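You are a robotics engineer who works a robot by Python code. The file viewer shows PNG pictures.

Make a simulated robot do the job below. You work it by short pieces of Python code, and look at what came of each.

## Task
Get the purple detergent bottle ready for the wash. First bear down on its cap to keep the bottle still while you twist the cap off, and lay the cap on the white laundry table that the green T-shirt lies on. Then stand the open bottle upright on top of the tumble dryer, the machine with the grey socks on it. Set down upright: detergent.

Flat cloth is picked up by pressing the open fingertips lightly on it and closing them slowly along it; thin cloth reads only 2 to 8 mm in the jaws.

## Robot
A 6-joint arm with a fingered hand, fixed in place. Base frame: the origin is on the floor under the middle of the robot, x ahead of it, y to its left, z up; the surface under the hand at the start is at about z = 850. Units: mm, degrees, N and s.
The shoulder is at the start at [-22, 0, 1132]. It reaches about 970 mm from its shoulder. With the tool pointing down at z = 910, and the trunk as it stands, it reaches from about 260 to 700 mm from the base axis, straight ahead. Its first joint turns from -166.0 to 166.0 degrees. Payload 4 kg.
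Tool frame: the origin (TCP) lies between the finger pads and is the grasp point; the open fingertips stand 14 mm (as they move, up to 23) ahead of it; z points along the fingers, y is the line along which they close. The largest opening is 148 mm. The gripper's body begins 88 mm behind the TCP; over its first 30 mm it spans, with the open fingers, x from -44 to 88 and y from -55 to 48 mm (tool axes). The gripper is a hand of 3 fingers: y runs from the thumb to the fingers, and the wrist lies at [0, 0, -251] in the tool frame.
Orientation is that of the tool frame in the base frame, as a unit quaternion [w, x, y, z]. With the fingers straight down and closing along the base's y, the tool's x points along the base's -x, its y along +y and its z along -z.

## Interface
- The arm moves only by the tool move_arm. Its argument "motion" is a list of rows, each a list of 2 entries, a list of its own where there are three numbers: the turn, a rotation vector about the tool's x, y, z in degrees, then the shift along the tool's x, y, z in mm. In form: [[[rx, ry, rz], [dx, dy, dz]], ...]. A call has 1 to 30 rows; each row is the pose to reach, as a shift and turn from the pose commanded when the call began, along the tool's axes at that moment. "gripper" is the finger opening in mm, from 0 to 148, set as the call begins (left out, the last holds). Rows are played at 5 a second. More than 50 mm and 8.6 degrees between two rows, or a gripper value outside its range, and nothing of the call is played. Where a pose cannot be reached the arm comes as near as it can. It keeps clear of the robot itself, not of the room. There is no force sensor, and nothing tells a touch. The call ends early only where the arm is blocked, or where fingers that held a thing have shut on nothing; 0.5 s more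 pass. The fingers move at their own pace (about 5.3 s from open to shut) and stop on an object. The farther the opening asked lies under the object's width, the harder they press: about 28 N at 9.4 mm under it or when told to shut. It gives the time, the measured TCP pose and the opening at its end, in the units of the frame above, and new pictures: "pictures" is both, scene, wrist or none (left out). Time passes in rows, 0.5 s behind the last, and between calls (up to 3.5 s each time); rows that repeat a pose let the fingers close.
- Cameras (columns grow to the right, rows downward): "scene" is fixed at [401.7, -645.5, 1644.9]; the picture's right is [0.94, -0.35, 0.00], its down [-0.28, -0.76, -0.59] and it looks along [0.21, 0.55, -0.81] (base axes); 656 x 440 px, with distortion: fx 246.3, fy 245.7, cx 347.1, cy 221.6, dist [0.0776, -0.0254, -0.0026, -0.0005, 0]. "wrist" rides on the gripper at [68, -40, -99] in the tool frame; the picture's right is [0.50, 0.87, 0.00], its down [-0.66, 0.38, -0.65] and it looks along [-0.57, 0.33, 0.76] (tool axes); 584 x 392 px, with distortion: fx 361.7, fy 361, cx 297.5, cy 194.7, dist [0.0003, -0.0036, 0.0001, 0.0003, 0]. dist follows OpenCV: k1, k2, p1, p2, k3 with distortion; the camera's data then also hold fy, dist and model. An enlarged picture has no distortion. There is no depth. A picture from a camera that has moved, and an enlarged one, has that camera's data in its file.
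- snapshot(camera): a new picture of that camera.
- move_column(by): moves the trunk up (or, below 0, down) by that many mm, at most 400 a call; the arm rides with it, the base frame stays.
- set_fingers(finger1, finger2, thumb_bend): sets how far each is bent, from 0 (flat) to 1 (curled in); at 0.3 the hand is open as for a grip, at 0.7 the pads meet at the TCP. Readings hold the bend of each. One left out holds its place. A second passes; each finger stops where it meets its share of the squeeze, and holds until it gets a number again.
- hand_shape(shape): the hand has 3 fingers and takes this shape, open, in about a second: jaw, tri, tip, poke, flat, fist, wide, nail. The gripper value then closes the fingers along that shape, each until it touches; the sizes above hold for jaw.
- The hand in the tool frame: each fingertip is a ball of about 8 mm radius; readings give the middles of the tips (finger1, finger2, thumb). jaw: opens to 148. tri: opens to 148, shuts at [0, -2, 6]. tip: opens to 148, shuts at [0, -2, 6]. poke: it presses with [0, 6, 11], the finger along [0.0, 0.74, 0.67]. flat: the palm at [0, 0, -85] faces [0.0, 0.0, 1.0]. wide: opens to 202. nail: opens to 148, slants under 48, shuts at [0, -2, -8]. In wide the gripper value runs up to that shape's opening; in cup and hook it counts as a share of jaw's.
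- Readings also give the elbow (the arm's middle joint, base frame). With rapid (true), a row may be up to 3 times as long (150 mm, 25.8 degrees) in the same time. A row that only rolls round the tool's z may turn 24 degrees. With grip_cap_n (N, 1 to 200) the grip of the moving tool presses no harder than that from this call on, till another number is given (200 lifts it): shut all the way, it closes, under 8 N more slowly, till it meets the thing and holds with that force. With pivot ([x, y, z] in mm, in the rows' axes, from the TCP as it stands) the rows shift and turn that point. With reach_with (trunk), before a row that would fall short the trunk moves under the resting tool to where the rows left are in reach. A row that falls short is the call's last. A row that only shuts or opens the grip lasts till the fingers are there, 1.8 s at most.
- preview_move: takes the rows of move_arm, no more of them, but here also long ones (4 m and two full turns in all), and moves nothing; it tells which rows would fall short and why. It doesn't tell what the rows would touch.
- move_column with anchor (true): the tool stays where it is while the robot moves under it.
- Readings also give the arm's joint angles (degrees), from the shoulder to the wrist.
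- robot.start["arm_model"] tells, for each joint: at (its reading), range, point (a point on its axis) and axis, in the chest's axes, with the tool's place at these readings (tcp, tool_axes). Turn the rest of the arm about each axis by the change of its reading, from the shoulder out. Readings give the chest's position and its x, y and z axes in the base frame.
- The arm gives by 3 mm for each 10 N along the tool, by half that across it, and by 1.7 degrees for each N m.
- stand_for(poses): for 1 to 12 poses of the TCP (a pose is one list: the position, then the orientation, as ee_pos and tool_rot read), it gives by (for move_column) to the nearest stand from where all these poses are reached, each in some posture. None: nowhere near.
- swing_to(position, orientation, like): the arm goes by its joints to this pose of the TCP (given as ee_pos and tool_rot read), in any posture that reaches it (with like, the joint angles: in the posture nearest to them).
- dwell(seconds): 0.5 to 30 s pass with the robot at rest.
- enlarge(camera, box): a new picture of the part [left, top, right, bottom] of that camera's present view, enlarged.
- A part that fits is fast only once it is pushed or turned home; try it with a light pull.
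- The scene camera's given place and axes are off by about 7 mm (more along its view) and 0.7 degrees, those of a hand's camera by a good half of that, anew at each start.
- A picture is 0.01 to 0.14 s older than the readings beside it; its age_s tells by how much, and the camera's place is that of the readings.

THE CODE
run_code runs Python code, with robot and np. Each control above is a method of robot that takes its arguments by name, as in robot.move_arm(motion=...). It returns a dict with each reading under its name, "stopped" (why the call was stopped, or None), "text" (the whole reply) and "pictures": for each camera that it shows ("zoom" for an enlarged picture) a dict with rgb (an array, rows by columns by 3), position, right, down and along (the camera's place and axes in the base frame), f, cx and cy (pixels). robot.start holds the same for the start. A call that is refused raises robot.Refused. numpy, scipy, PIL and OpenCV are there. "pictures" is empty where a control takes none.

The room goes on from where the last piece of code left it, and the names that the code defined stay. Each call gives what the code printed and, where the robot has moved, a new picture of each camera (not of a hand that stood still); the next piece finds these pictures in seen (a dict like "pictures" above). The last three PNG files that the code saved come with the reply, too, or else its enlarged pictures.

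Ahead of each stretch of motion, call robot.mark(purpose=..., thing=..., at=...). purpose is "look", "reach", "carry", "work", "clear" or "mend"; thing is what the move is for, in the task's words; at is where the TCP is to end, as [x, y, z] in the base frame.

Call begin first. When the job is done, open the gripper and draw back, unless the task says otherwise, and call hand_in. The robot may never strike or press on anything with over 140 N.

Request:
begin()

```text
The code runs in /workdir/runs/start0.
time_s: 0.0
ee_pos: [214.5, -270.6, 1310.0]
tool_rot: [0.0, 0.0, 1.0, 0.0]
finger_gap: 148.0
shape: jaw
bend: [0.3, 0.3, 0.3]
fingertips: [[70.3, 41.3, 5.8], [-70.6, 40.6, 6.9], [-0.2, -81.7, 6.5]]
joint angles: [56.2, -7.8, 0.0, 91.1, 6.0, 92.6, -145.7]
elbow: [18.6, 11.8, 1505.2]
trunk travel left (down, up): [-281.0, 36.0]
chest position: [-52.2, -0.0, 1136.0]
chest axes: [[0.9921, 0.0, -0.1254], [0.0, 1.0, 0.0], [0.1254, 0.0, 0.9921]]
at 0 s; pictures: scene, wrist
```

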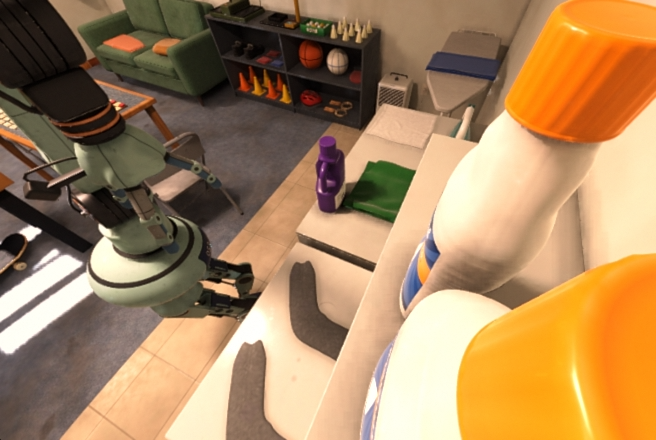

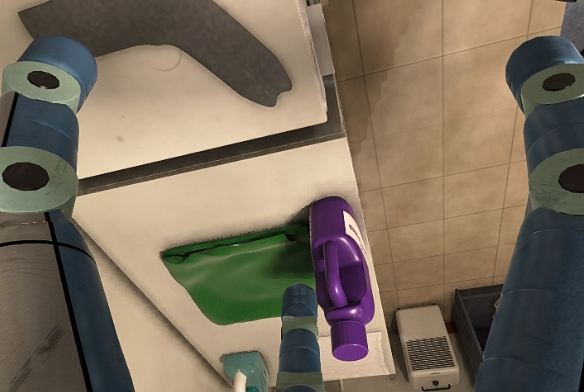

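```python
import json
s=robot.start
for k,v in s.items():
    if k not in('pictures',): print(k, v)
for c,p in s['pictures'].items():
    print(c,{k:(v if k!='rgb' else v.shape) for k,v in p.items()})
z1=robot.enlarge(camera='scene',box=[280,120,400,230])
z2=robot.enlarge(camera='wrist',box=[270,180,430,380])
for z in (z1,z2):
    print({k:(v if k!='rgb' else v.shape) for k,v in z['pictures']['zoom'].items()})
```

```text
stopped None
text time_s: 0.0
ee_pos: [214.5, -270.6, 1310.0]
tool_rot: [0.0, 0.0, 1.0, 0.0]
finger_gap: 148.0
shape: jaw
bend: [0.3, 0.3, 0.3]
fingertips: [[70.3, 41.3, 5.8], [-70.6, 40.6, 6.9], [-0.2, -81.7, 6.5]]
joint angles: [56.2, -7.8, 0.0, 91.1, 6.0, 92.6, -145.7]
elbow: [18.6, 11.8, 1505.2]
trunk travel left (down, up): [-281.0, 36.0]
chest position: [-52.2, -0.0, 1136.0]
chest axes: [[0.9921, 0.0, -0.1254], [0.0, 1.0, 0.0], [0.1254, 0.0, 0.9921]]
time_s 0.0
ee_pos [214.5, -270.6, 1310.0]
tool_rot [0.0, 0.0, 1.0, 0.0]
finger_gap 148.0
shape jaw
bend [0.3, 0.3, 0.3]
fingertips [[70.3, 41.3, 5.8], [-70.6, 40.6, 6.9], [-0.2, -81.7, 6.5]]
joint angles [56.2, -7.8, 0.0, 91.1, 6.0, 92.6, -145.7]
elbow [18.6, 11.8, 1505.2]
trunk travel left (down, up) [-281.0, 36.0]
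chest position [-52.2, -0.0, 1136.0]
chest axes [[0.9921, 0.0, -0.1254], [0.0, 1.0, 0.0], [0.1254, 0.0, 0.9921]]
arm_model {'at': [56.2, -7.75, 0.0, 91.07, 6.0, 92.63, -145.72], 'range': [[-164.0, 164.0], [-84.0, 118.0], [0.0, 0.0], [2.0, 147.0], [-164.0, 164.0], [-115.0, 115.0], [-172.0, 172.0]], 'point': [[30.0, 0.0, -167.5], [30.0, 0.0, 0.0], [21.6, 12.6, 111.3], [22.9, 10.7, 376.1], [81.5, -76.9, 426.7], [211.3, -270.9, 454.1], [220.1, -270.9, 384.6]], 'axis': [[0.0, 0.0, -1.0], [0.831, 0.5563, 0.0], [0.0, 0.0, 0.0], [0.831, 0.5563, 0.0], [0.5525, -0.8254, 0.1163], [0.8197, 0.5633, 0.1039], [0.1258, 0.0, -0.9921]], 'slides': [False, False, False, False, False, False, False], 'tcp': [242.9, -270.9, 205.4], 'tool_axes': [[-0.9921, -0.0001, -0.1258], [-0.0001, 1.0, 0.0], [0.1258, 0.0, -0.9921]]}
scene {'position': array([ 401.7, -645.5, 1644.9]), 'right': array([ 0.9359, -0.3522,  0.    ]), 'down': array([-0.2843, -0.7554, -0.5903]), 'along': array([ 0.2079,  0.5525, -0.8072]), 'f': 246.3, 'cx': 347.1, 'cy': 221.6, 'fy': 245.7, 'dist': array([ 0.0776, -0.0254, -0.0026, -0.0005,  0.    ]), 'model': 'radial', 'age_s': 0.102, 'rgb': (440, 656, 3)}
wrist {'position': array([ 146.7, -310.5, 1409.2]), 'right': array([-0.5008,  0.8656, -0.0009]), 'down': array([0.655 , 0.3797, 0.6534]), 'along': array([ 0.5659,  0.3267, -0.757 ]), 'f': 361.7, 'cx': 297.5, 'cy': 194.7, 'fy': 361.0, 'dist': array([ 0.0003, -0.0036,  0.0001,  0.0003,  0.    ]), 'model': 'radial', 'age_s': 0.095, 'rgb': (392, 584, 3)}
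{'position': array([ 401.7, -645.5, 1644.9]), 'right': array([ 0.9359, -0.3522,  0.    ]), 'down': array([-0.2843, -0.7554, -0.5903]), 'along': array([ 0.2079,  0.5525, -0.8072]), 'f': 1005.1, 'cx': 356.4, 'cy': 409.2, 'age_s': 0.102, 'rgb': (444, 656, 3)}
{'position': array([ 146.7, -310.5, 1409.2]), 'right': array([-0.5008,  0.8656, -0.0009]), 'down': array([0.655 , 0.3797, 0.6534]), 'along': array([ 0.5659,  0.3267, -0.757 ]), 'f': 706.5, 'cx': 189.5, 'cy': 28.7, 'age_s': 0.095, 'rgb': (391, 584, 3)}
at 0 s; pictures: 002_zoom.png, 003_zoom.png
```

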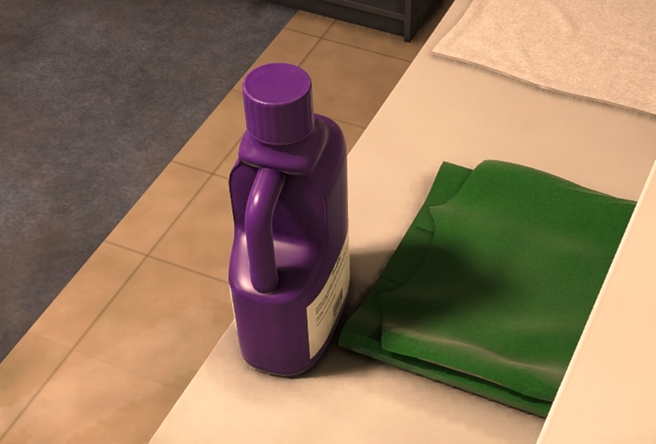

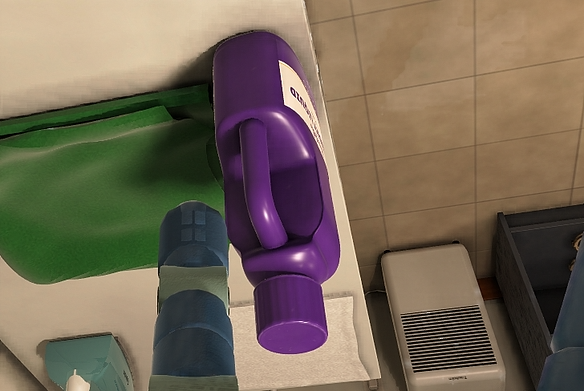

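```python
import cv2
from PIL import Image
from scipy.spatial.transform import Rotation as Rot
def ray(p,u,v):
    fx=p['f']; fy=p.get('fy',fx)
    if 'dist' in p and p['dist'] is not None:
        K=np.array([[fx,0,p['cx']],[0,fy,p['cy']],[0,0,1.]])
        x,y=cv2.undistortPoints(np.array([[[u,v]]],float),K,np.array(p['dist'],float))[0,0]
    else:
        x=(u-p['cx'])/fx;y=(v-p['cy'])/fy
    d=np.array(p['along'])+x*np.array(p['right'])+y*np.array(p['down'])
    return np.array(p['position'],float),d/np.linalg.norm(d)
def proj(p,X):
    X=np.atleast_2d(np.array(X,float))-p['position']
    c=np.stack([X@p['right'],X@p['down'],X@p['along']],1)
    fx=p['f']; fy=p.get('fy',fx)
    K=np.array([[fx,0,p['cx']],[0,fy,p['cy']],[0,0,1.]])
    d=np.array(p['dist'],float) if 'dist' in p else np.zeros(5)
    return cv2.projectPoints(c,np.zeros(3),np.zeros(3),K,d)[0][:,0]
def tri(rs):
    A=np.zeros((3,3));b=np.zeros(3)
    for o,d in rs:
        M=np.eye(3)-np.outer(d,d);A+=M;b+=M@o
    X=np.linalg.solve(A,b)
    return X,[np.linalg.norm(np.cross(X-o,d)) for o,d in rs]
def onz(p,u,v,z):
    o,d=ray(p,u,v);return o+d*(z-o[2])/d[2]
Z1=z1['pictures']['zoom'];Z2=z2['pictures']['zoom']
print(tri([ray(Z1,277,83),ray(Z2,292,336)]))
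S0=s['pictures']['scene'];W0=s['pictures']['wrist']
a=robot.enlarge(camera='scene',box=[300,130,360,170])['pictures']['zoom']
b=robot.enlarge(camera='wrist',box=[300,305,400,372])['pictures']['zoom']
c=robot.enlarge(camera='scene',box=[150,200,450,440])['pictures']['zoom']
```

```text
(array([ 588.78212714,   38.6364095 , 1138.21800968]), [np.float64(2.8272875448942734), np.float64(2.827287544894507)])
at 0 s; pictures: 004_zoom.png, 005_zoom.png, 006_zoom.png
```

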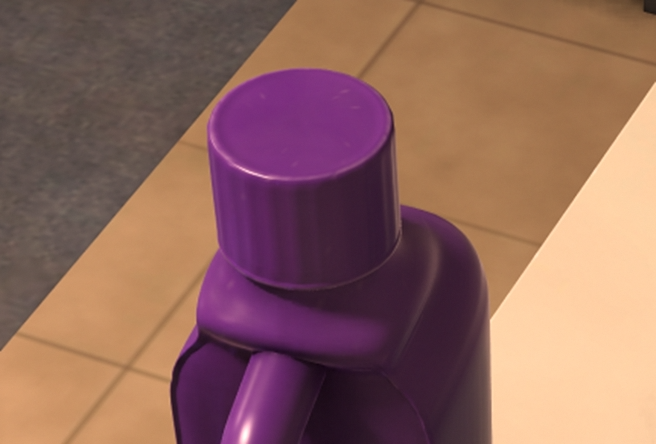

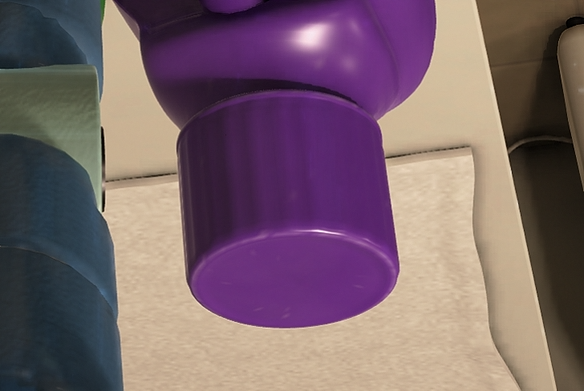

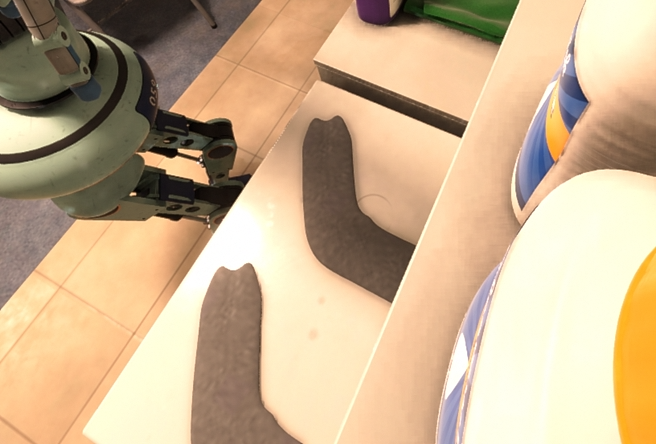

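```python
np.set_printoptions(precision=1,suppress=True)
captop,e=tri([ray(a,301,122),ray(b,295,277)]);print('captop',captop,e)
for p,l,r in((a,(208,125),(394,120)),(b,(188,283),(400,270))):
    print('diam',np.linalg.norm(onz(p,*l,captop[2])-onz(p,*r,captop[2])))
Image.fromarray(S0['rgb']).resize((1312,880),Image.LANCZOS).save('s0.png')
Image.fromarray(W0['rgb']).resize((1168,784),Image.LANCZOS).save('w0.png')
```

```text
captop [ 589.1   39.5 1138.5] [np.float64(3.3311168072019903), np.float64(3.331116807201919)]
diam 56.423825083434835
diam 57.44764883087611
at 0 s; pictures: s0.png, w0.png
```

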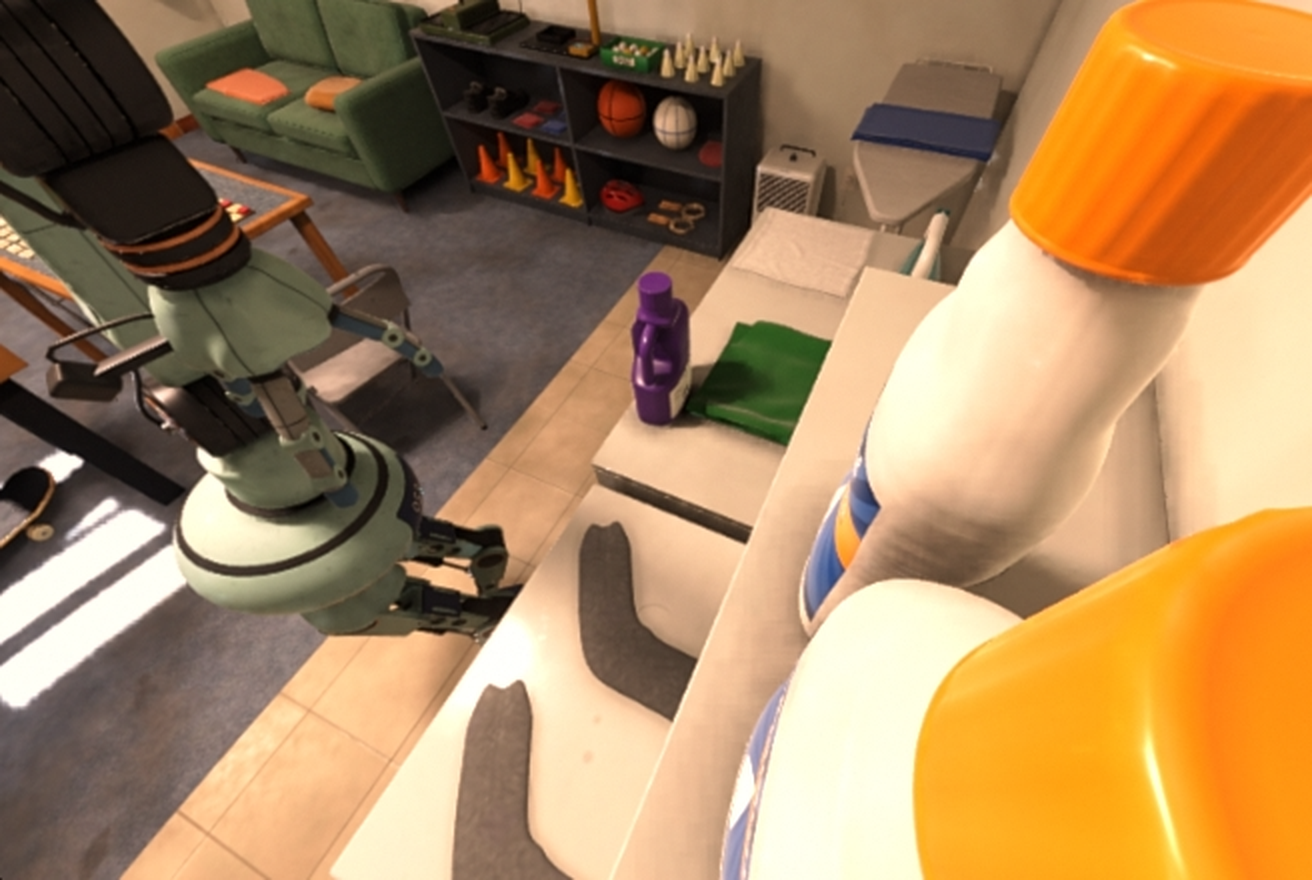

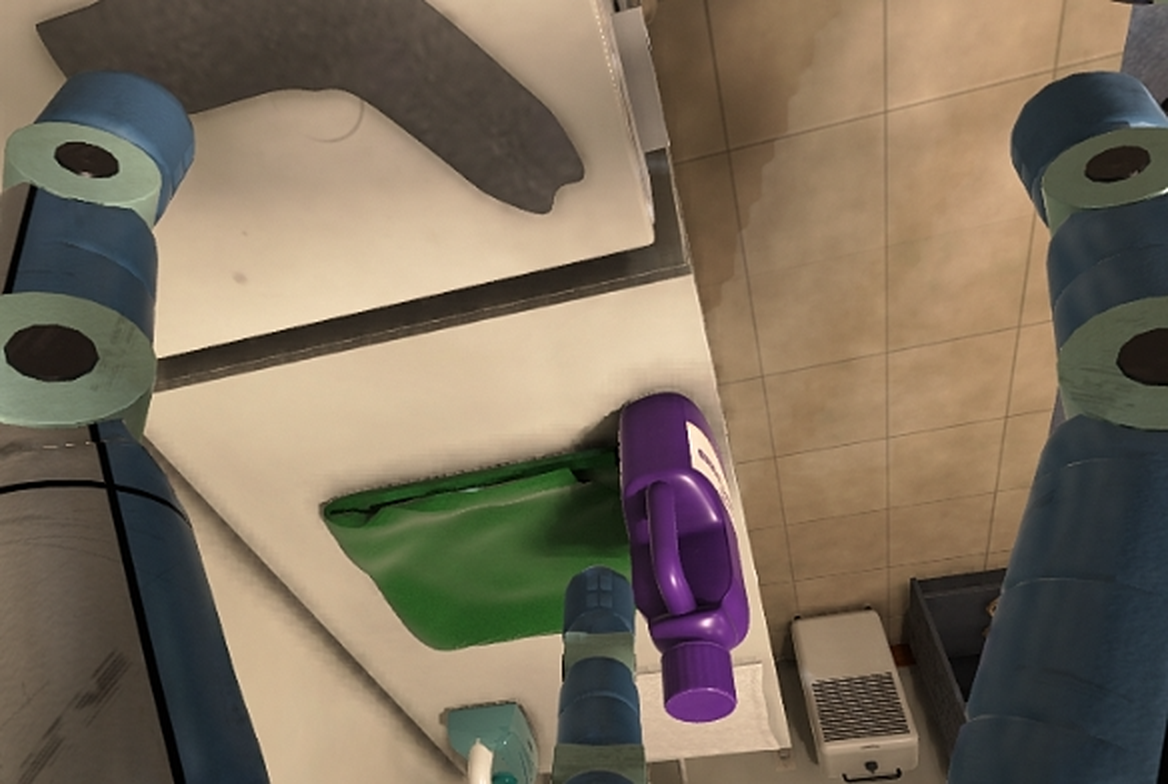

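```python
def T2(s_,w_): return tri([ray(S0,s_[0]/2-.25,s_[1]/2-.25),ray(W0,w_[0]/2-.25,w_[1]/2-.25)])
print('table corner',T2((592,463),(693,275)))
print('dryer corner',T2((593,486),(652,243)))
print('sock notch',T2((603,528),(553,192)))
print('towel corner',T2((730,265),(761,662)))
print('table far corner',T2((768,207),(790,750)))
for z in (850,870):
    print(z)
    for n,(u,v) in dict(tc=(693,275),tback=(150,395),twall=(150,437),twall2=(450,760),tfar=(790,750),shirt1=(322,508),shirt2=(615,447),shirt3=(430,648),bot1=(655,392),dc=(652,243),dback=(160,357),dfront=(595,0),socktip1=(545,212),socktip2=(583,178),sockm=(330,90),socke=(38,25),sockb=(425,0)).items():
        print('  W',n,onz(W0,u/2,v/2,z))
    for n,(u,v) in dict(tc=(592,463),dc=(593,486),dc2=(331,873),s1=(585,526),s1b=(622,524),s1c=(582,660),s1d=(637,625),s1e=(672,720),s1f=(697,658),s2=(487,685),s2b=(523,682),s2c=(453,870),s2d=(530,835),bot=(655,426),shirt=(688,410)).items():
        print('  S',n,onz(S0,u/2,v/2,z))
for z in (1300,1350,1400,1450):
    print('shelf',z,[onz(S0,u/2,v/2,z) for u,v in((865,267),(612,880),(955,287),(1157,385),(1170,540))])
```

```text
table corner (array([405.9, -60. , 836.2]), [np.float64(4.517821307829837), np.float64(4.517821307829946)])
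dryer corner (array([ 395.9, -111.7,  836.5]), [np.float64(5.771366406410683), np.float64(5.771366406410704)])
sock notch (array([ 392.2, -211.7,  847.8]), [np.float64(5.263078390174957), np.float64(5.263078390175096)])
towel corner (array([898.3, 408.5, 859.3]), [np.float64(0.21611550573632593), np.float64(0.21611550573650876)])
table far corner (array([1125.3,  653.5,  848.9]), [np.float64(4.276570538430611), np.float64(4.276570538430109)])
850
  W tc [402.9 -61.1 850. ]
  W tback [ 801.1 -461.8  850. ]
  W twall [ 865.9 -452.6  850. ]
  W twall2 [1477.3  151.4  850. ]
  W tfar [1130.4  662.2  850. ]
  W shirt1 [ 889.6 -256.9  850. ]
  W shirt2 [626.1  -8.3 850. ]
  W shirt3 [1125.3  -26.8  850. ]
  W bot1 [537.  -14.2 850. ]
  W dc [ 394.1 -110.7  850. ]
  W dback [ 742.9 -460.9  850. ]
  W dfront [ 253.8 -249.1  850. ]
  W socktip1 [ 414.6 -204.7  850. ]
  W socktip2 [ 372.2 -191.9  850. ]
  W sockm [ 406.6 -391.1  850. ]
  W socke [ 466.2 -585.3  850. ]
  W sockb [ 313.1 -351.8  850. ]
  S tc [404.5 -76.4 850. ]
  S dc [ 393.9 -128.   850. ]
  S dc2 [ -16.8 -542.   850. ]
  S s1 [ 361.2 -204.   850. ]
  S s1b [ 423.3 -223.4  850. ]
  S s1c [ 307.8 -419.4  850. ]
  S s1d [ 398.5 -400.3  850. ]
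  S s1e [ 408.2 -540.5  850. ]
  S s1f [ 469.2 -478.2  850. ]
  S s2 [ 173.8 -402.5  850. ]
  S s2b [ 222.2 -417.5  850. ]
  S s2c [ 116.1 -591.5  850. ]
  S s2d [ 205.6 -592.6  850. ]
  S bot [546.6 -32.2 850. ]
  S shirt [624.8 -15.8 850. ]
870
  W tc [393.7 -70.1 870. ]
  W tback [ 777.7 -456.4  870. ]
  W twall [ 840.2 -447.5  870. ]
  W twall2 [1429.7  134.8  870. ]
  W tfar [1095.3  627.4  870. ]
  W shirt1 [ 863.  -258.8  870. ]
  W shirt2 [609.  -19.1 870. ]
  W shirt3 [1090.3  -37.   870. ]
  W bot1 [523.  -24.8 870. ]
  W dc [ 385.3 -117.8  870. ]
  W dback [ 721.6 -455.5  870. ]
  W dfront [ 250.  -251.3  870. ]
  W socktip1 [ 405.  -208.5  870. ]
  W socktip2 [ 364.1 -196.1  870. ]
  W sockm [ 397.3 -388.2  870. ]
  W socke [ 454.8 -575.5  870. ]
  W sockb [ 307.2 -350.3  870. ]
  S tc [404.5 -90.7 870. ]
  S dc [ 394.1 -141.   870. ]
  S dc2 [  -6.3 -544.6  870. ]
  S s1 [ 362.2 -215.1  870. ]
  S s1b [ 422.7 -234.   870. ]
  S s1c [ 310.1 -425.1  870. ]
  S s1d [ 398.6 -406.5  870. ]
  S s1e [ 408.  -543.2  870. ]
  S s1f [ 467.5 -482.4  870. ]
  S s2 [ 179.6 -408.7  870. ]
  S s2b [ 226.7 -423.2  870. ]
  S s2c [ 123.3 -592.9  870. ]
  S s2d [ 210.6 -594.   870. ]
  S bot [543.  -47.6 870. ]
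  S shirt [619.1 -31.6 870. ]
shelf 1300 [array([ 762. , -244.1, 1300. ]), array([ 353. , -655.5, 1300. ]), array([ 831.6, -312.1, 1300. ]), array([ 904.1, -496.6, 1300. ]), array([ 783.4, -614.1, 1300. ])]
shelf 1350 [array([ 709.7, -302.3, 1350. ]), array([ 360. , -654.1, 1350. ]), array([ 769.3, -360.4, 1350. ]), array([ 831.3, -518.2, 1350. ]), array([ 728. , -618.7, 1350. ])]
shelf 1400 [array([ 657.5, -360.5, 1400. ]), array([ 367.1, -652.6, 1400. ]), array([ 707. , -408.7, 1400. ]), array([ 758.5, -539.8, 1400. ]), array([ 672.7, -623.2, 1400. ])]
shelf 1450 [array([ 605.3, -418.7, 1450. ]), array([ 374.2, -651.2, 1450. ]), array([ 644.7, -457.1, 1450. ]), array([ 685.6, -561.4, 1450. ]), array([ 617.4, -627.8, 1450. ])]
at 0 s; pictures: none, as the robot has not moved
```

```python
R0=Rot.from_quat([0,1,0,0])
def Ryaw(psi): return Rot.from_euler('z',psi,degrees=True)*R0
def q2R(q): return Rot.from_quat([q[1],q[2],q[3],q[0]])
def R2q(R): 
    q=R.as_quat(); return [q[3],q[0],q[1],q[2]]
cmd={'p':np.array(s['ee_pos'],float),'R':R0}
def rows_of(poses):
    rows=[];prev=np.zeros(3)
    for p,R in poses:
        rv=(cmd['R'].inv()*R).as_rotvec(degrees=True)
        n=np.linalg.norm(rv)
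        if n>1e-6:
            alt=rv*(1-360/n)
            if np.linalg.norm(alt-prev)<np.linalg.norm(rv-prev): rv=alt
        prev=rv
        rows.append([[float(x) for x in rv],[float(x) for x in cmd['R'].inv().apply(np.array(p,float)-cmd['p'])]])
    return rows
def show(r):
    print('t',r['time_s'],'stopped',r['stopped'],'pos',r['ee_pos'],'cmd',cmd['p'],'roterr',(q2R(r['tool_rot'])*cmd['R'].inv()).as_rotvec(degrees=True).round(2).tolist())
    print('   gap',r['finger_gap'],'bend',r['bend'],'tips',r['fingertips'],'J',r['joint angles'],'elbow',r['elbow'])
def go(poses,**kw):
    r=robot.move_arm(motion=rows_of(poses),**kw)
    cmd['p']=np.array(poses[-1][0],float);cmd['R']=poses[-1][1]
    show(r)
    if r['stopped']: print(r['text'])
    return r
def circ(c,r,z,n=72):
    t=np.linspace(0,2*np.pi,n);return np.stack([c[0]+r*np.cos(t),c[1]+r*np.sin(t),np.full(n,z)],1)
def draw(p,curves,name,sc=1):
    im=cv2.resize(np.ascontiguousarray(p['rgb']),None,fx=sc,fy=sc,interpolation=cv2.INTER_CUBIC)
    for cu in curves:
        uv=(proj(p,cu)+.5)*sc-.5
        cv2.polylines(im,[np.round(uv*16).astype(np.int32)],False,(0,255,255),1,cv2.LINE_AA,4)
    Image.fromarray(im).save(name)
ca=onz(a,301,122,1138.5);cb=onz(b,295,277,1138.5);print(ca,cb)
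draw(a,[circ(ca,28.5,1137),circ(ca,28.5,1093)],'a.png',1.5)
draw(b,[circ(cb,28.5,1137),circ(cb,28.5,1093)],'b.png',1.5)
P=[]
p0=cmd['p'];p1=np.array([589,39.5,1200])
for t in np.linspace(0,1,11)[1:]: P.append((p0+(p1-p0)*t,Ryaw(-251*t)))
P.append(([589,39.5,1115],Ryaw(-251)))
for ps in np.linspace(-251,80,8)[1:]: P.append(([589,39.5,1115],Ryaw(ps)))
P.append(([589,39.5,1200],Ryaw(80)))
print(robot.preview_move(motion=rows_of(P))['text'])
print(robot.preview_move(motion=rows_of(P[:11]))['text'])
```

```text
[ 588.1   34.  1138.5] [ 593.7   45.1 1138.5]
every row is in reach
fingertips at the last pose, as now bent (base frame): [[536.0, -24.0, 1193.0], [561.0, 116.0, 1193.0], [670.0, 25.0, 1193.0]]
every row is in reach
fingertips at the last pose, as now bent (base frame): [[573.0, -41.0, 1108.0], [527.0, 93.0, 1108.0], [667.0, 66.0, 1108.0]]
at 0 s; pictures: scene, wrist, a.png, b.png
```

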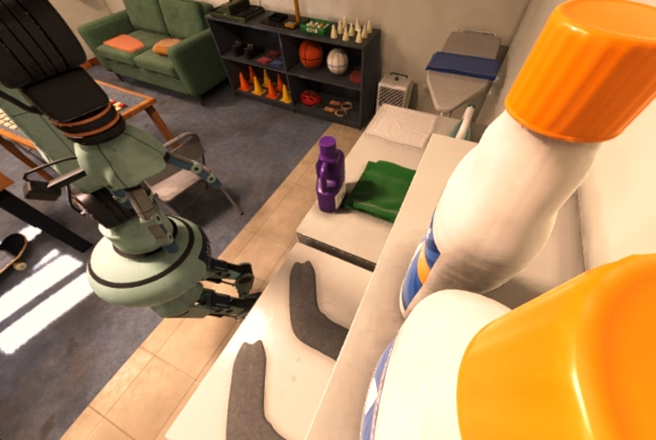

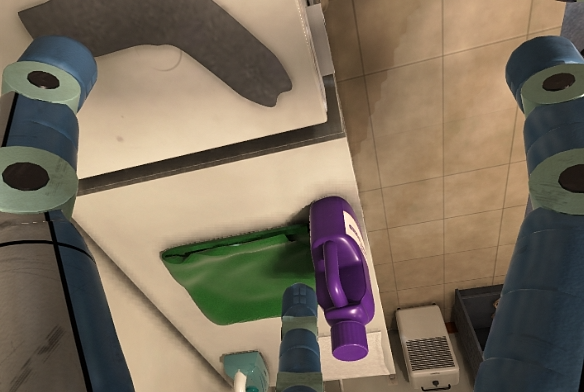

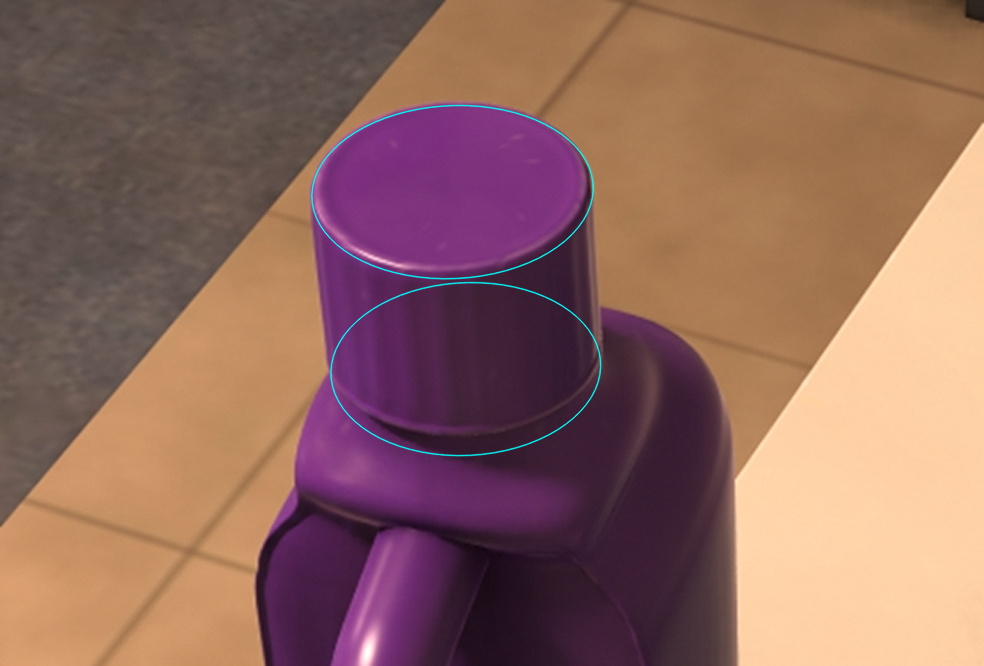

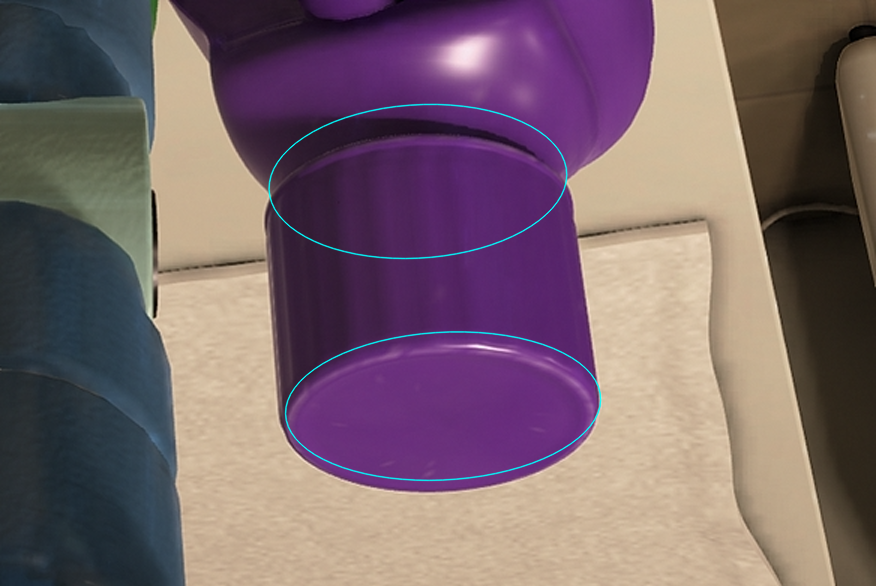

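```python
robot.mark(purpose='reach',thing='cap of the purple detergent bottle',at=[591,42,1120])
p0=cmd['p'].copy();p1=np.array([591,42,1195.])
N=27;P=[]
for i in range(1,N+1):
    t=i/N; sm=t*t*(3-2*t)
    p=p0+(p1-p0)*sm; p[2]=p0[2]+(p1[2]-p0[2])*t
    P.append((p,Ryaw(-222*t)))
print(robot.preview_move(motion=rows_of(P))['text'])
r=go(P,gripper=105,pictures='both')
W1=r['pictures']['wrist'];print(r['text'])
```

```text
every row is in reach
fingertips at the last pose, as now bent (base frame): [[616.0, -36.0, 1188.0], [511.0, 59.0, 1188.0], [646.0, 103.0, 1188.0]]
t 5.9 stopped None pos [589.8, 41.4, 1193.1] cmd [ 591.   42. 1195.] roterr [0.04, 0.11, -0.2]
   gap 102.8 bend [0.42, 0.42, 0.43] tips [[52.3, 30.6, 5.6], [-51.6, 30.4, 5.8], [-0.1, -60.4, 6.3]] J [-4.1, 32.9, 0.0, 47.9, -0.4, 92.1, 136.2] elbow [248.4, 16.2, 1391.2]
time_s: 5.9
ee_pos: [589.8, 41.4, 1193.1]
tool_rot: [0.0, 0.933, -0.36, -0.001]
finger_gap: 102.8
shape: jaw
bend: [0.42, 0.42, 0.43]
fingertips: [[52.3, 30.6, 5.6], [-51.6, 30.4, 5.8], [-0.1, -60.4, 6.3]]
joint angles: [-4.1, 32.9, 0.0, 47.9, -0.4, 92.1, 136.2]
elbow: [248.4, 16.2, 1391.2]
joints allow a turn about the tool's z of: [30.0, -300.0]
trunk travel left (down, up): [-281.0, 36.0]
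chest position: [-52.2, 0.1, 1136.0]
chest axes: [[0.9921, 0.0, -0.1253], [0.0, 1.0, -0.0001], [0.1253, 0.0001, 0.9921]]
at 6 s; pictures: scene, wrist
```

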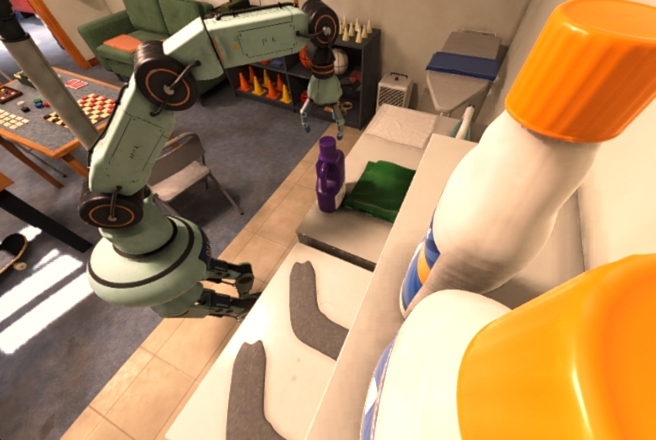

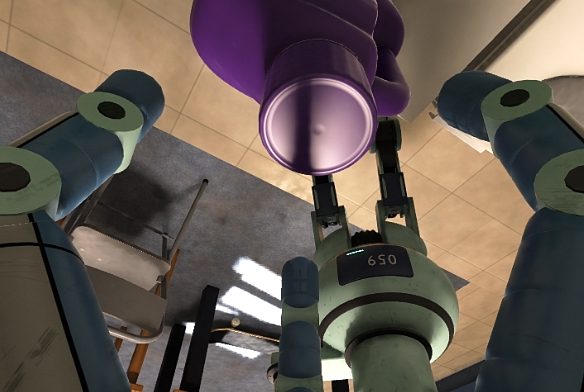

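```python
w=robot.enlarge(camera='wrist',box=[210,30,430,185])['pictures']['zoom']
sc=robot.enlarge(camera='scene',box=[280,100,380,170])['pictures']['zoom']
print(tri([ray(W1,319,129),ray(b,295,279)]))
print(tri([ray(W1,319,129),ray(a,301,122)]))
Rm=q2R(r['tool_rot']);tips=np.array(r['ee_pos'])+Rm.apply(r['fingertips'])
print(tips,proj(W1,tips),proj(sc,tips))
```

```text
(array([ 580.5,   34.2, 1147. ]), [np.float64(0.21481429922483752), np.float64(0.2148142992247914)])
(array([ 583.5,   31.6, 1144.2]), [np.float64(4.631766470853901), np.float64(4.631766470853752)])
[[ 608.   -16.4 1187.4]
 [ 531.1   53.5 1187.4]
 [ 630.3   86.2 1186.8]] [[471.2  91.4]
 [299.7 270.6]
 [130.5  88.8]] [[377.5 219.8]
 [181.7 172.6]
 [352.3  99.1]]
at 6 s; pictures: 013_zoom.png, 014_zoom.png
```

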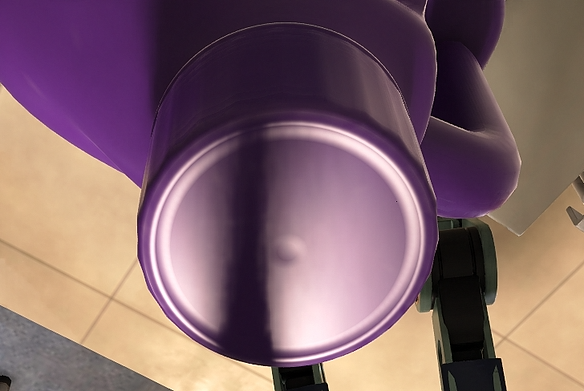

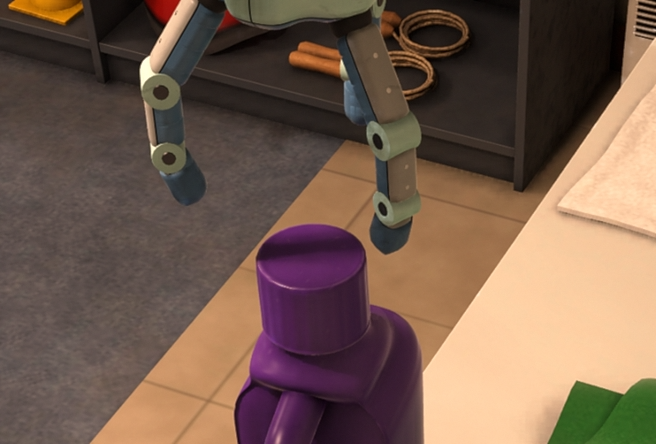

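```python
from scipy.optimize import least_squares
obs=[(389,237),(188,189),(358,110)]
A_=np.array([ray(sc,*o)[1] for o in obs]);B_=tips-sc['position'];B_/=np.linalg.norm(B_,axis=1)[:,None]
am=A_.mean(0);bm=B_.mean(0);Rs=Rot.from_rotvec(np.cross(am,bm)/np.linalg.norm(am)/np.linalg.norm(bm));print(Rs.as_rotvec(degrees=True))
def fix(p):
    q=dict(p)
    for k in('right','down','along'): q[k]=Rs.apply(p[k])
    return q
print(tri([ray(w,287,250),ray(fix(a),301,122)]))
print(tri([ray(w,287,250),ray(fix(a),301,122),ray(b,295,280)]))
for z in (1140,1144,1148,1152):
    pts=np.array([onz(w,u,v,z-2) for u,v in[(137,235),(145,285),(175,328),(230,358),(290,366),(350,354),(405,316),(432,270),(438,225)]])
    f=least_squares(lambda x:np.hypot(pts[:,0]-x[0],pts[:,1]-x[1])-x[2],[585,35,28])
    print(z,f.x,np.abs(f.fun).max(),onz(w,287,250,z),onz(fix(a),301,122,z),onz(b,295,280,z))
for p,l,r_ in((fix(a),(207,128),(395,122)),(b,(185,275),(400,262))):
    print('diam',np.linalg.norm(onz(p,*l,1144)-onz(p,*r_,1144)))
S0f=fix(S0)
def T2(s_,w_): return tri([ray(S0f,s_[0]/2-.25,s_[1]/2-.25),ray(W0,w_[0]/2-.25,w_[1]/2-.25)])
print('table corner',T2((592,463),(693,275)))
print('dryer corner',T2((593,486),(652,243)))
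print('sock notch',T2((603,528),(553,192)))
```

```text
[ 0.5 -0.   0.2]
(array([ 583.4,   33.6, 1149.4]), [np.float64(1.3079426789546267), np.float64(1.307942678954649)])
(array([ 582.5,   34.7, 1147.6]), [np.float64(1.3153480141872016), np.float64(2.216221318918118), np.float64(1.5196072605109487)])
1140 [575.7  35.   29.1] 0.29345075165480594 [ 576.5   34.9 1140. ] [ 587.6   45.  1140. ] [ 592.6   44.1 1140. ]
1144 [578.   34.8  28.3] 0.28584847580809836 [ 578.9   34.7 1144. ] [ 586.1   39.6 1144. ] [ 586.    38.8 1144. ]
1148 [580.4  34.5  27.6] 0.2782460545831995 [ 581.3   34.4 1148. ] [ 584.7   34.1 1148. ] [ 579.3   33.6 1148. ]
1152 [582.7  34.3  26.8] 0.27064369842016234 [ 583.6   34.2 1152. ] [ 583.2   28.6 1152. ] [ 572.7   28.3 1152. ]
diam 57.041971470608686
diam 56.78607725150051
table corner (array([402.7, -62.2, 848.5]), [np.float64(1.0615243201476143), np.float64(1.061524320147527)])
dryer corner (array([ 392.9, -113. ,  848.3]), [np.float64(2.534063631936491), np.float64(2.5340636319365375)])
sock notch (array([ 389.5, -211.4,  858.6]), [np.float64(2.426705567632757), np.float64(2.426705567632678)])
at 6 s; pictures: none, as the robot has not moved
```

```python
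robot.mark(purpose='reach',thing='cap of the purple detergent bottle',at=[581,34.5,1128])
p0=cmd['p'].copy();p1=np.array([582,35,1130.])
P=[]
for t,sxy in ((.2,.4),(.45,.8),(.7,1),(.9,1),(1,1)):
    p=p0+(p1-p0)*sxy;p[2]=p0[2]+(p1[2]-p0[2])*t
    P.append((p,Ryaw(-222-30*t)))
r=go(P,gripper=80,pictures='both');print(r['text'])
W2=r['pictures']['wrist']
sc=robot.enlarge(camera='scene',box=[280,110,380,180])['pictures']['zoom']
```

```text
t 7.3 stopped None pos [582.5, 36.9, 1128.0] cmd [ 582.   35. 1130.] roterr [0.09, -0.07, -0.02]
   gap 79.6 bend [0.49, 0.48, 0.49] tips [[41.0, 23.6, 6.0], [-41.5, 23.5, 5.5], [0.5, -47.7, 5.6]] J [-3.6, 30.5, 0.0, 62.9, -0.4, 79.3, 165.8] elbow [235.9, 12.8, 1403.7]
time_s: 7.3
ee_pos: [582.5, 36.9, 1128.0]
tool_rot: [-0.001, 0.809, -0.588, 0.0]
finger_gap: 79.6
shape: jaw
bend: [0.49, 0.48, 0.49]
fingertips: [[41.0, 23.6, 6.0], [-41.5, 23.5, 5.5], [0.5, -47.7, 5.6]]
joint angles: [-3.6, 30.5, 0.0, 62.9, -0.4, 79.3, 165.8]
elbow: [235.9, 12.8, 1403.7]
joints allow a turn about the tool's z of: [0.0, -330.0]
trunk travel left (down, up): [-281.0, 36.0]
chest position: [-52.2, 0.1, 1136.0]
chest axes: [[0.9921, 0.0, -0.1254], [0.0, 1.0, -0.0001], [0.1254, 0.0001, 0.9921]]
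at 7 s; pictures: scene, wrist, 016_zoom.png
```

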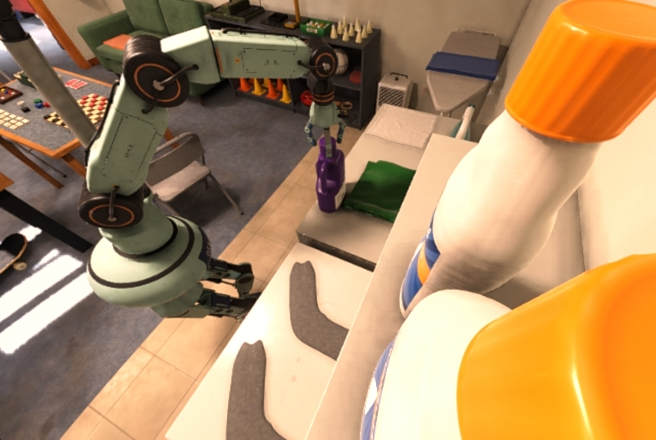

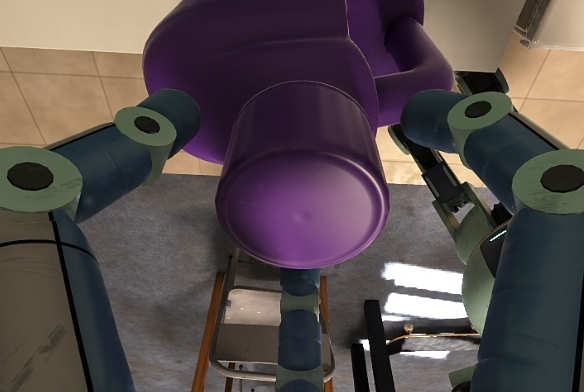

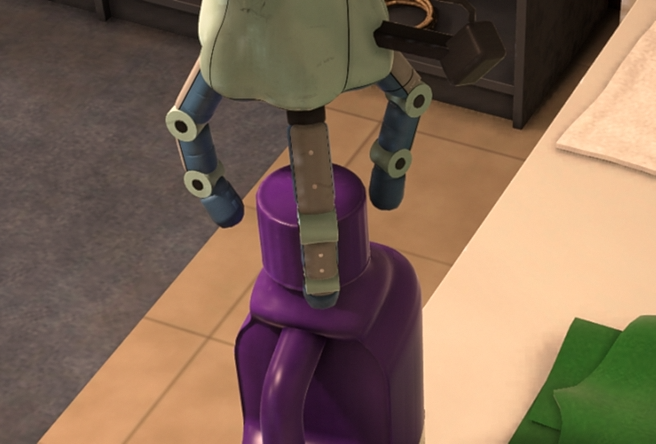

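```python
print(tri([ray(w,287,250),ray(W2,303,216)]))
for z in (1142,1146,1150):
    pts=np.array([onz(W2,u,v,z-2) for u,v in[(215.5,205),(226,238),(260,262),(302,269),(345,262),(378,238),(390,205)]])
    f=least_squares(lambda x:np.hypot(pts[:,0]-x[0],pts[:,1]-x[1])-x[2],[585,35,28])
    print(z,f.x,np.abs(f.fun).max(),onz(W2,303,216,z))
draw(W2,[circ([581,34.5],28,1144),circ([581,34.5],28.5,1107)],'a.png',2)
```

```text
(array([ 580.9,   34.8, 1145.5]), [np.float64(1.012110802987903), np.float64(1.0121108029878243)])
1142 [578.2  38.3  28.9] 0.40224096711198953 [ 579.6   36.9 1142. ]
1146 [581.1  35.8  27.6] 0.38372580928029265 [ 582.5   34.4 1146. ]
1150 [584.1  33.2  26.2] 0.36521069471736567 [ 585.4   31.8 1150. ]
at 7 s; pictures: a.png
```

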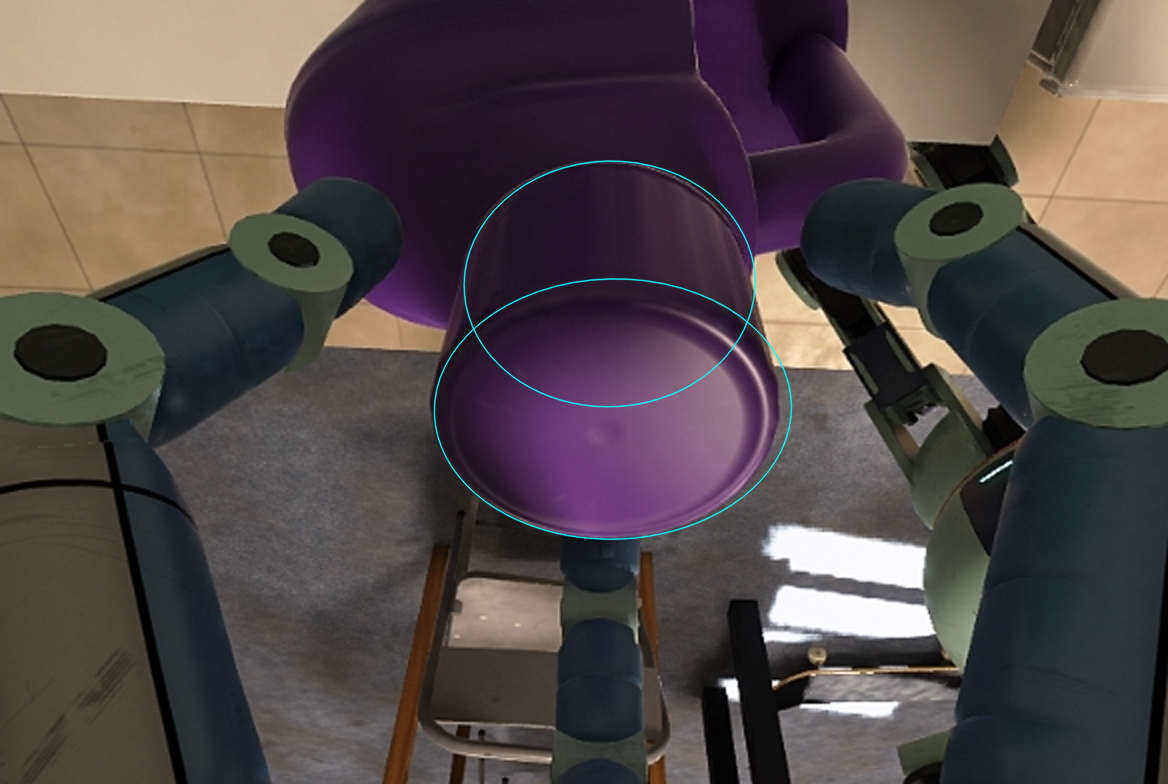

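```python
robot.mark(purpose='reach',thing='cap of the purple detergent bottle',at=[581.5,35.5,1128])
P=[([581.3,34.3,1130],Ryaw(-252))]*4
r=go(P,gripper=0,pictures='both');print(r['text'])
def tipc(r):
    t=np.array(r['fingertips'])
    f=least_squares(lambda x:np.hypot(t[:,0]-x[0],t[:,1]-x[1])-x[2],[0,0,36])
    return f.x, np.array(r['ee_pos'])+q2R(r['tool_rot']).apply([f.x[0],f.x[1],t[:,2].mean()])
print(tipc(r))
W3=r['pictures']['wrist']
BOX=[265,115,415,220]
sc3=robot.enlarge(camera='scene',box=BOX)['pictures']['zoom']
```

```text
t 10.1 stopped None pos [581.6, 34.9, 1127.9] cmd [ 581.3   34.3 1130. ] roterr [-0.07, -0.09, -0.02]
   gap 52.1 bend [0.56, 0.57, 0.55] tips [[28.7, 17.4, 4.2], [-26.9, 16.4, 5.6], [0.1, -34.1, 5.1]] J [-3.5, 30.2, 0.0, 63.4, -0.4, 79.0, 165.7] elbow [235.9, 13.6, 1407.7]
time_s: 10.1
ee_pos: [581.6, 34.9, 1127.9]
tool_rot: [0.0, 0.809, -0.588, 0.001]
finger_gap: 52.1
shape: jaw
bend: [0.56, 0.57, 0.55]
fingertips: [[28.7, 17.4, 4.2], [-26.9, 16.4, 5.6], [0.1, -34.1, 5.1]]
joint angles: [-3.5, 30.2, 0.0, 63.4, -0.4, 79.0, 165.7]
elbow: [235.9, 13.6, 1407.7]
joints allow a turn about the tool's z of: [0.0, -330.0]
trunk travel left (down, up): [-281.0, 36.0]
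chest position: [-51.7, 0.2, 1136.0]
chest axes: [[0.9921, 0.0, -0.1258], [0.0, 1.0, -0.0002], [0.1258, 0.0002, 0.9921]]
(array([ 1.2, -1. , 33.1]), array([ 583. ,   34. , 1122.9]))
at 10 s; pictures: scene, wrist, 019_zoom.png
```

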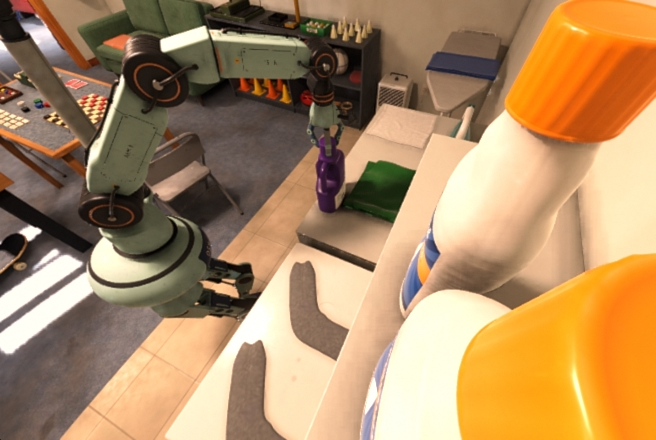

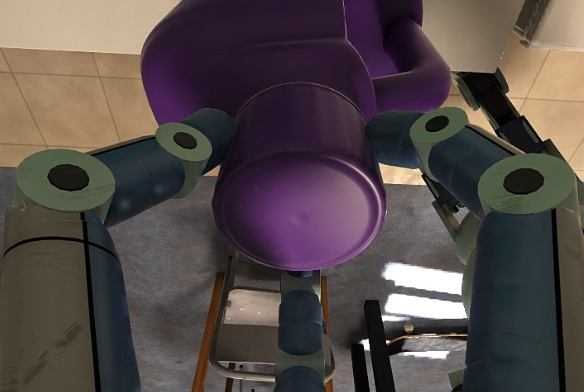

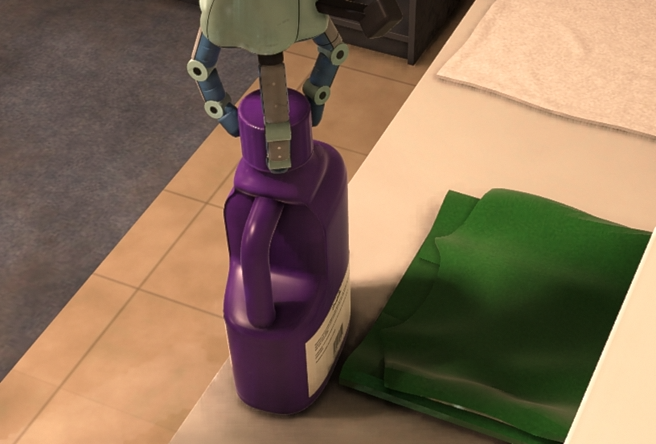

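```python
robot.mark(purpose='work',thing='cap of the purple detergent bottle',at=[581.5,35,1125])
C=np.array([581.5,34.2])
P=[([*C,1126],Ryaw(-252)),([*C,1122],Ryaw(-252))]+[([*C,1122],Ryaw(-252+d)) for d in (3,10,19,28)]
r=go(P,pictures='both');print(tipc(r))
sc4=robot.enlarge(camera='scene',box=BOX)['pictures']['zoom']
```

```text
t 11.7 stopped None pos [582.4, 33.9, 1126.5] cmd [ 581.5   34.2 1122. ] roterr [0.36, -0.64, -0.77]
   gap 52.8 bend [0.57, 0.57, 0.55] tips [[27.4, 18.0, 5.3], [-29.0, 15.3, 5.4], [0.1, -34.1, 5.1]] J [-3.3, 30.2, 0.0, 63.8, -0.2, 78.3, 138.1] elbow [234.6, 13.9, 1410.0]
(array([ 0. , -0.9, 33.2]), array([ 583.1,   34.5, 1121.2]))
at 12 s; pictures: scene, wrist, 022_zoom.png
```

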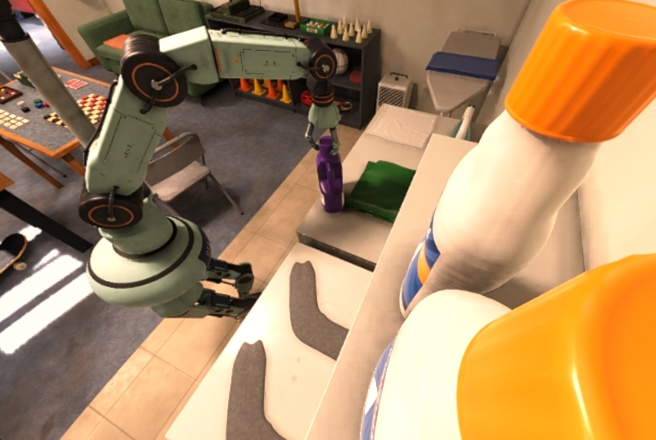

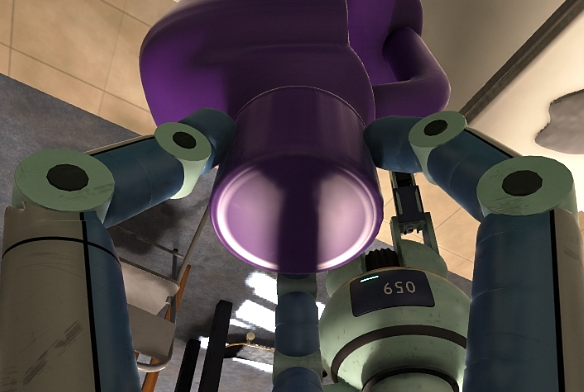

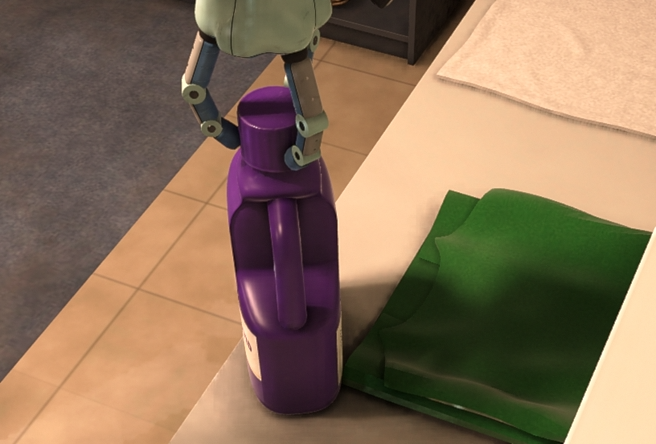

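```python
P=[([*C,1117],Ryaw(-224)),([*C,1112.5],Ryaw(-224))]+[([*C,1112.5],Ryaw(-224+d)) for d in (2,7,13)]
r=go(P,pictures='both');print(tipc(r))
sc4=robot.enlarge(camera='scene',box=BOX)['pictures']['zoom']
```

```text
t 13.0 stopped None pos [580.1, 34.8, 1126.2] cmd [ 581.5   34.2 1112.5] roterr [0.43, -0.6, -0.94]
   gap 53.7 bend [0.59, 0.56, 0.55] tips [[21.6, 21.0, 3.5], [-32.4, 11.1, 5.2], [0.1, -34.1, 5.1]] J [-3.3, 30.2, 0.0, 64.1, 0.0, 77.9, 125.2] elbow [234.6, 13.9, 1410.0]
(array([-2.2, -1.5, 32.7]), array([ 579.1,   37.2, 1121.6]))
at 13 s; pictures: scene, wrist, 025_zoom.png
```

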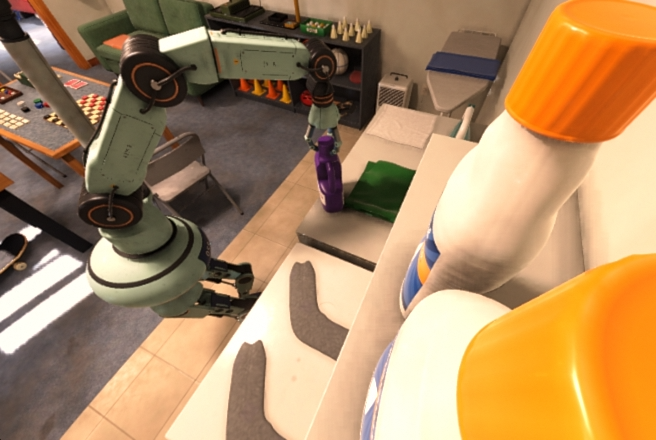

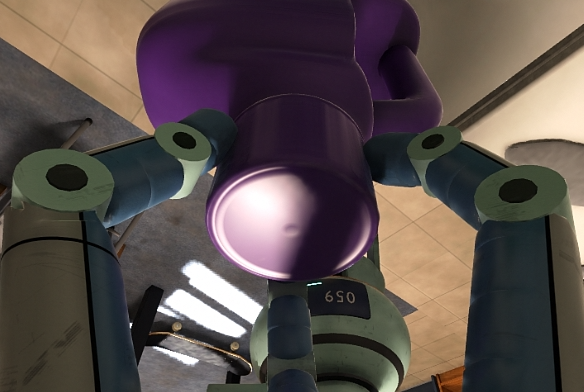

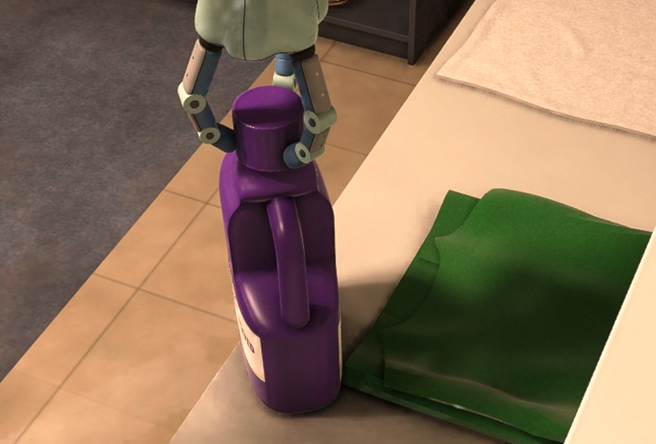

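```python
W5=r['pictures']['wrist']
a2=robot.enlarge(camera='scene',box=[300,130,360,170])['pictures']['zoom']
w2=robot.enlarge(camera='wrist',box=[160,80,440,300])['pictures']['zoom']
a3=robot.enlarge(camera='scene',box=[300,180,360,220])['pictures']['zoom']
print(r['text'])
```

```text
time_s: 13.0
ee_pos: [580.1, 34.8, 1126.2]
tool_rot: [-0.005, 0.961, -0.275, 0.004]
finger_gap: 53.7
shape: jaw
bend: [0.59, 0.56, 0.55]
fingertips: [[21.6, 21.0, 3.5], [-32.4, 11.1, 5.2], [0.1, -34.1, 5.1]]
joint angles: [-3.3, 30.2, 0.0, 64.1, 0.0, 77.9, 125.2]
elbow: [234.6, 13.9, 1410.0]
joints allow a turn about the tool's z of: [40.0, -290.0]
trunk travel left (down, up): [-281.0, 36.0]
chest position: [-53.1, 0.3, 1135.0]
chest axes: [[0.9923, 0.0, -0.124], [0.0, 1.0, -0.0001], [0.124, 0.0001, 0.9923]]
at 13 s; pictures: 027_zoom.png, 028_zoom.png, 029_zoom.png
```

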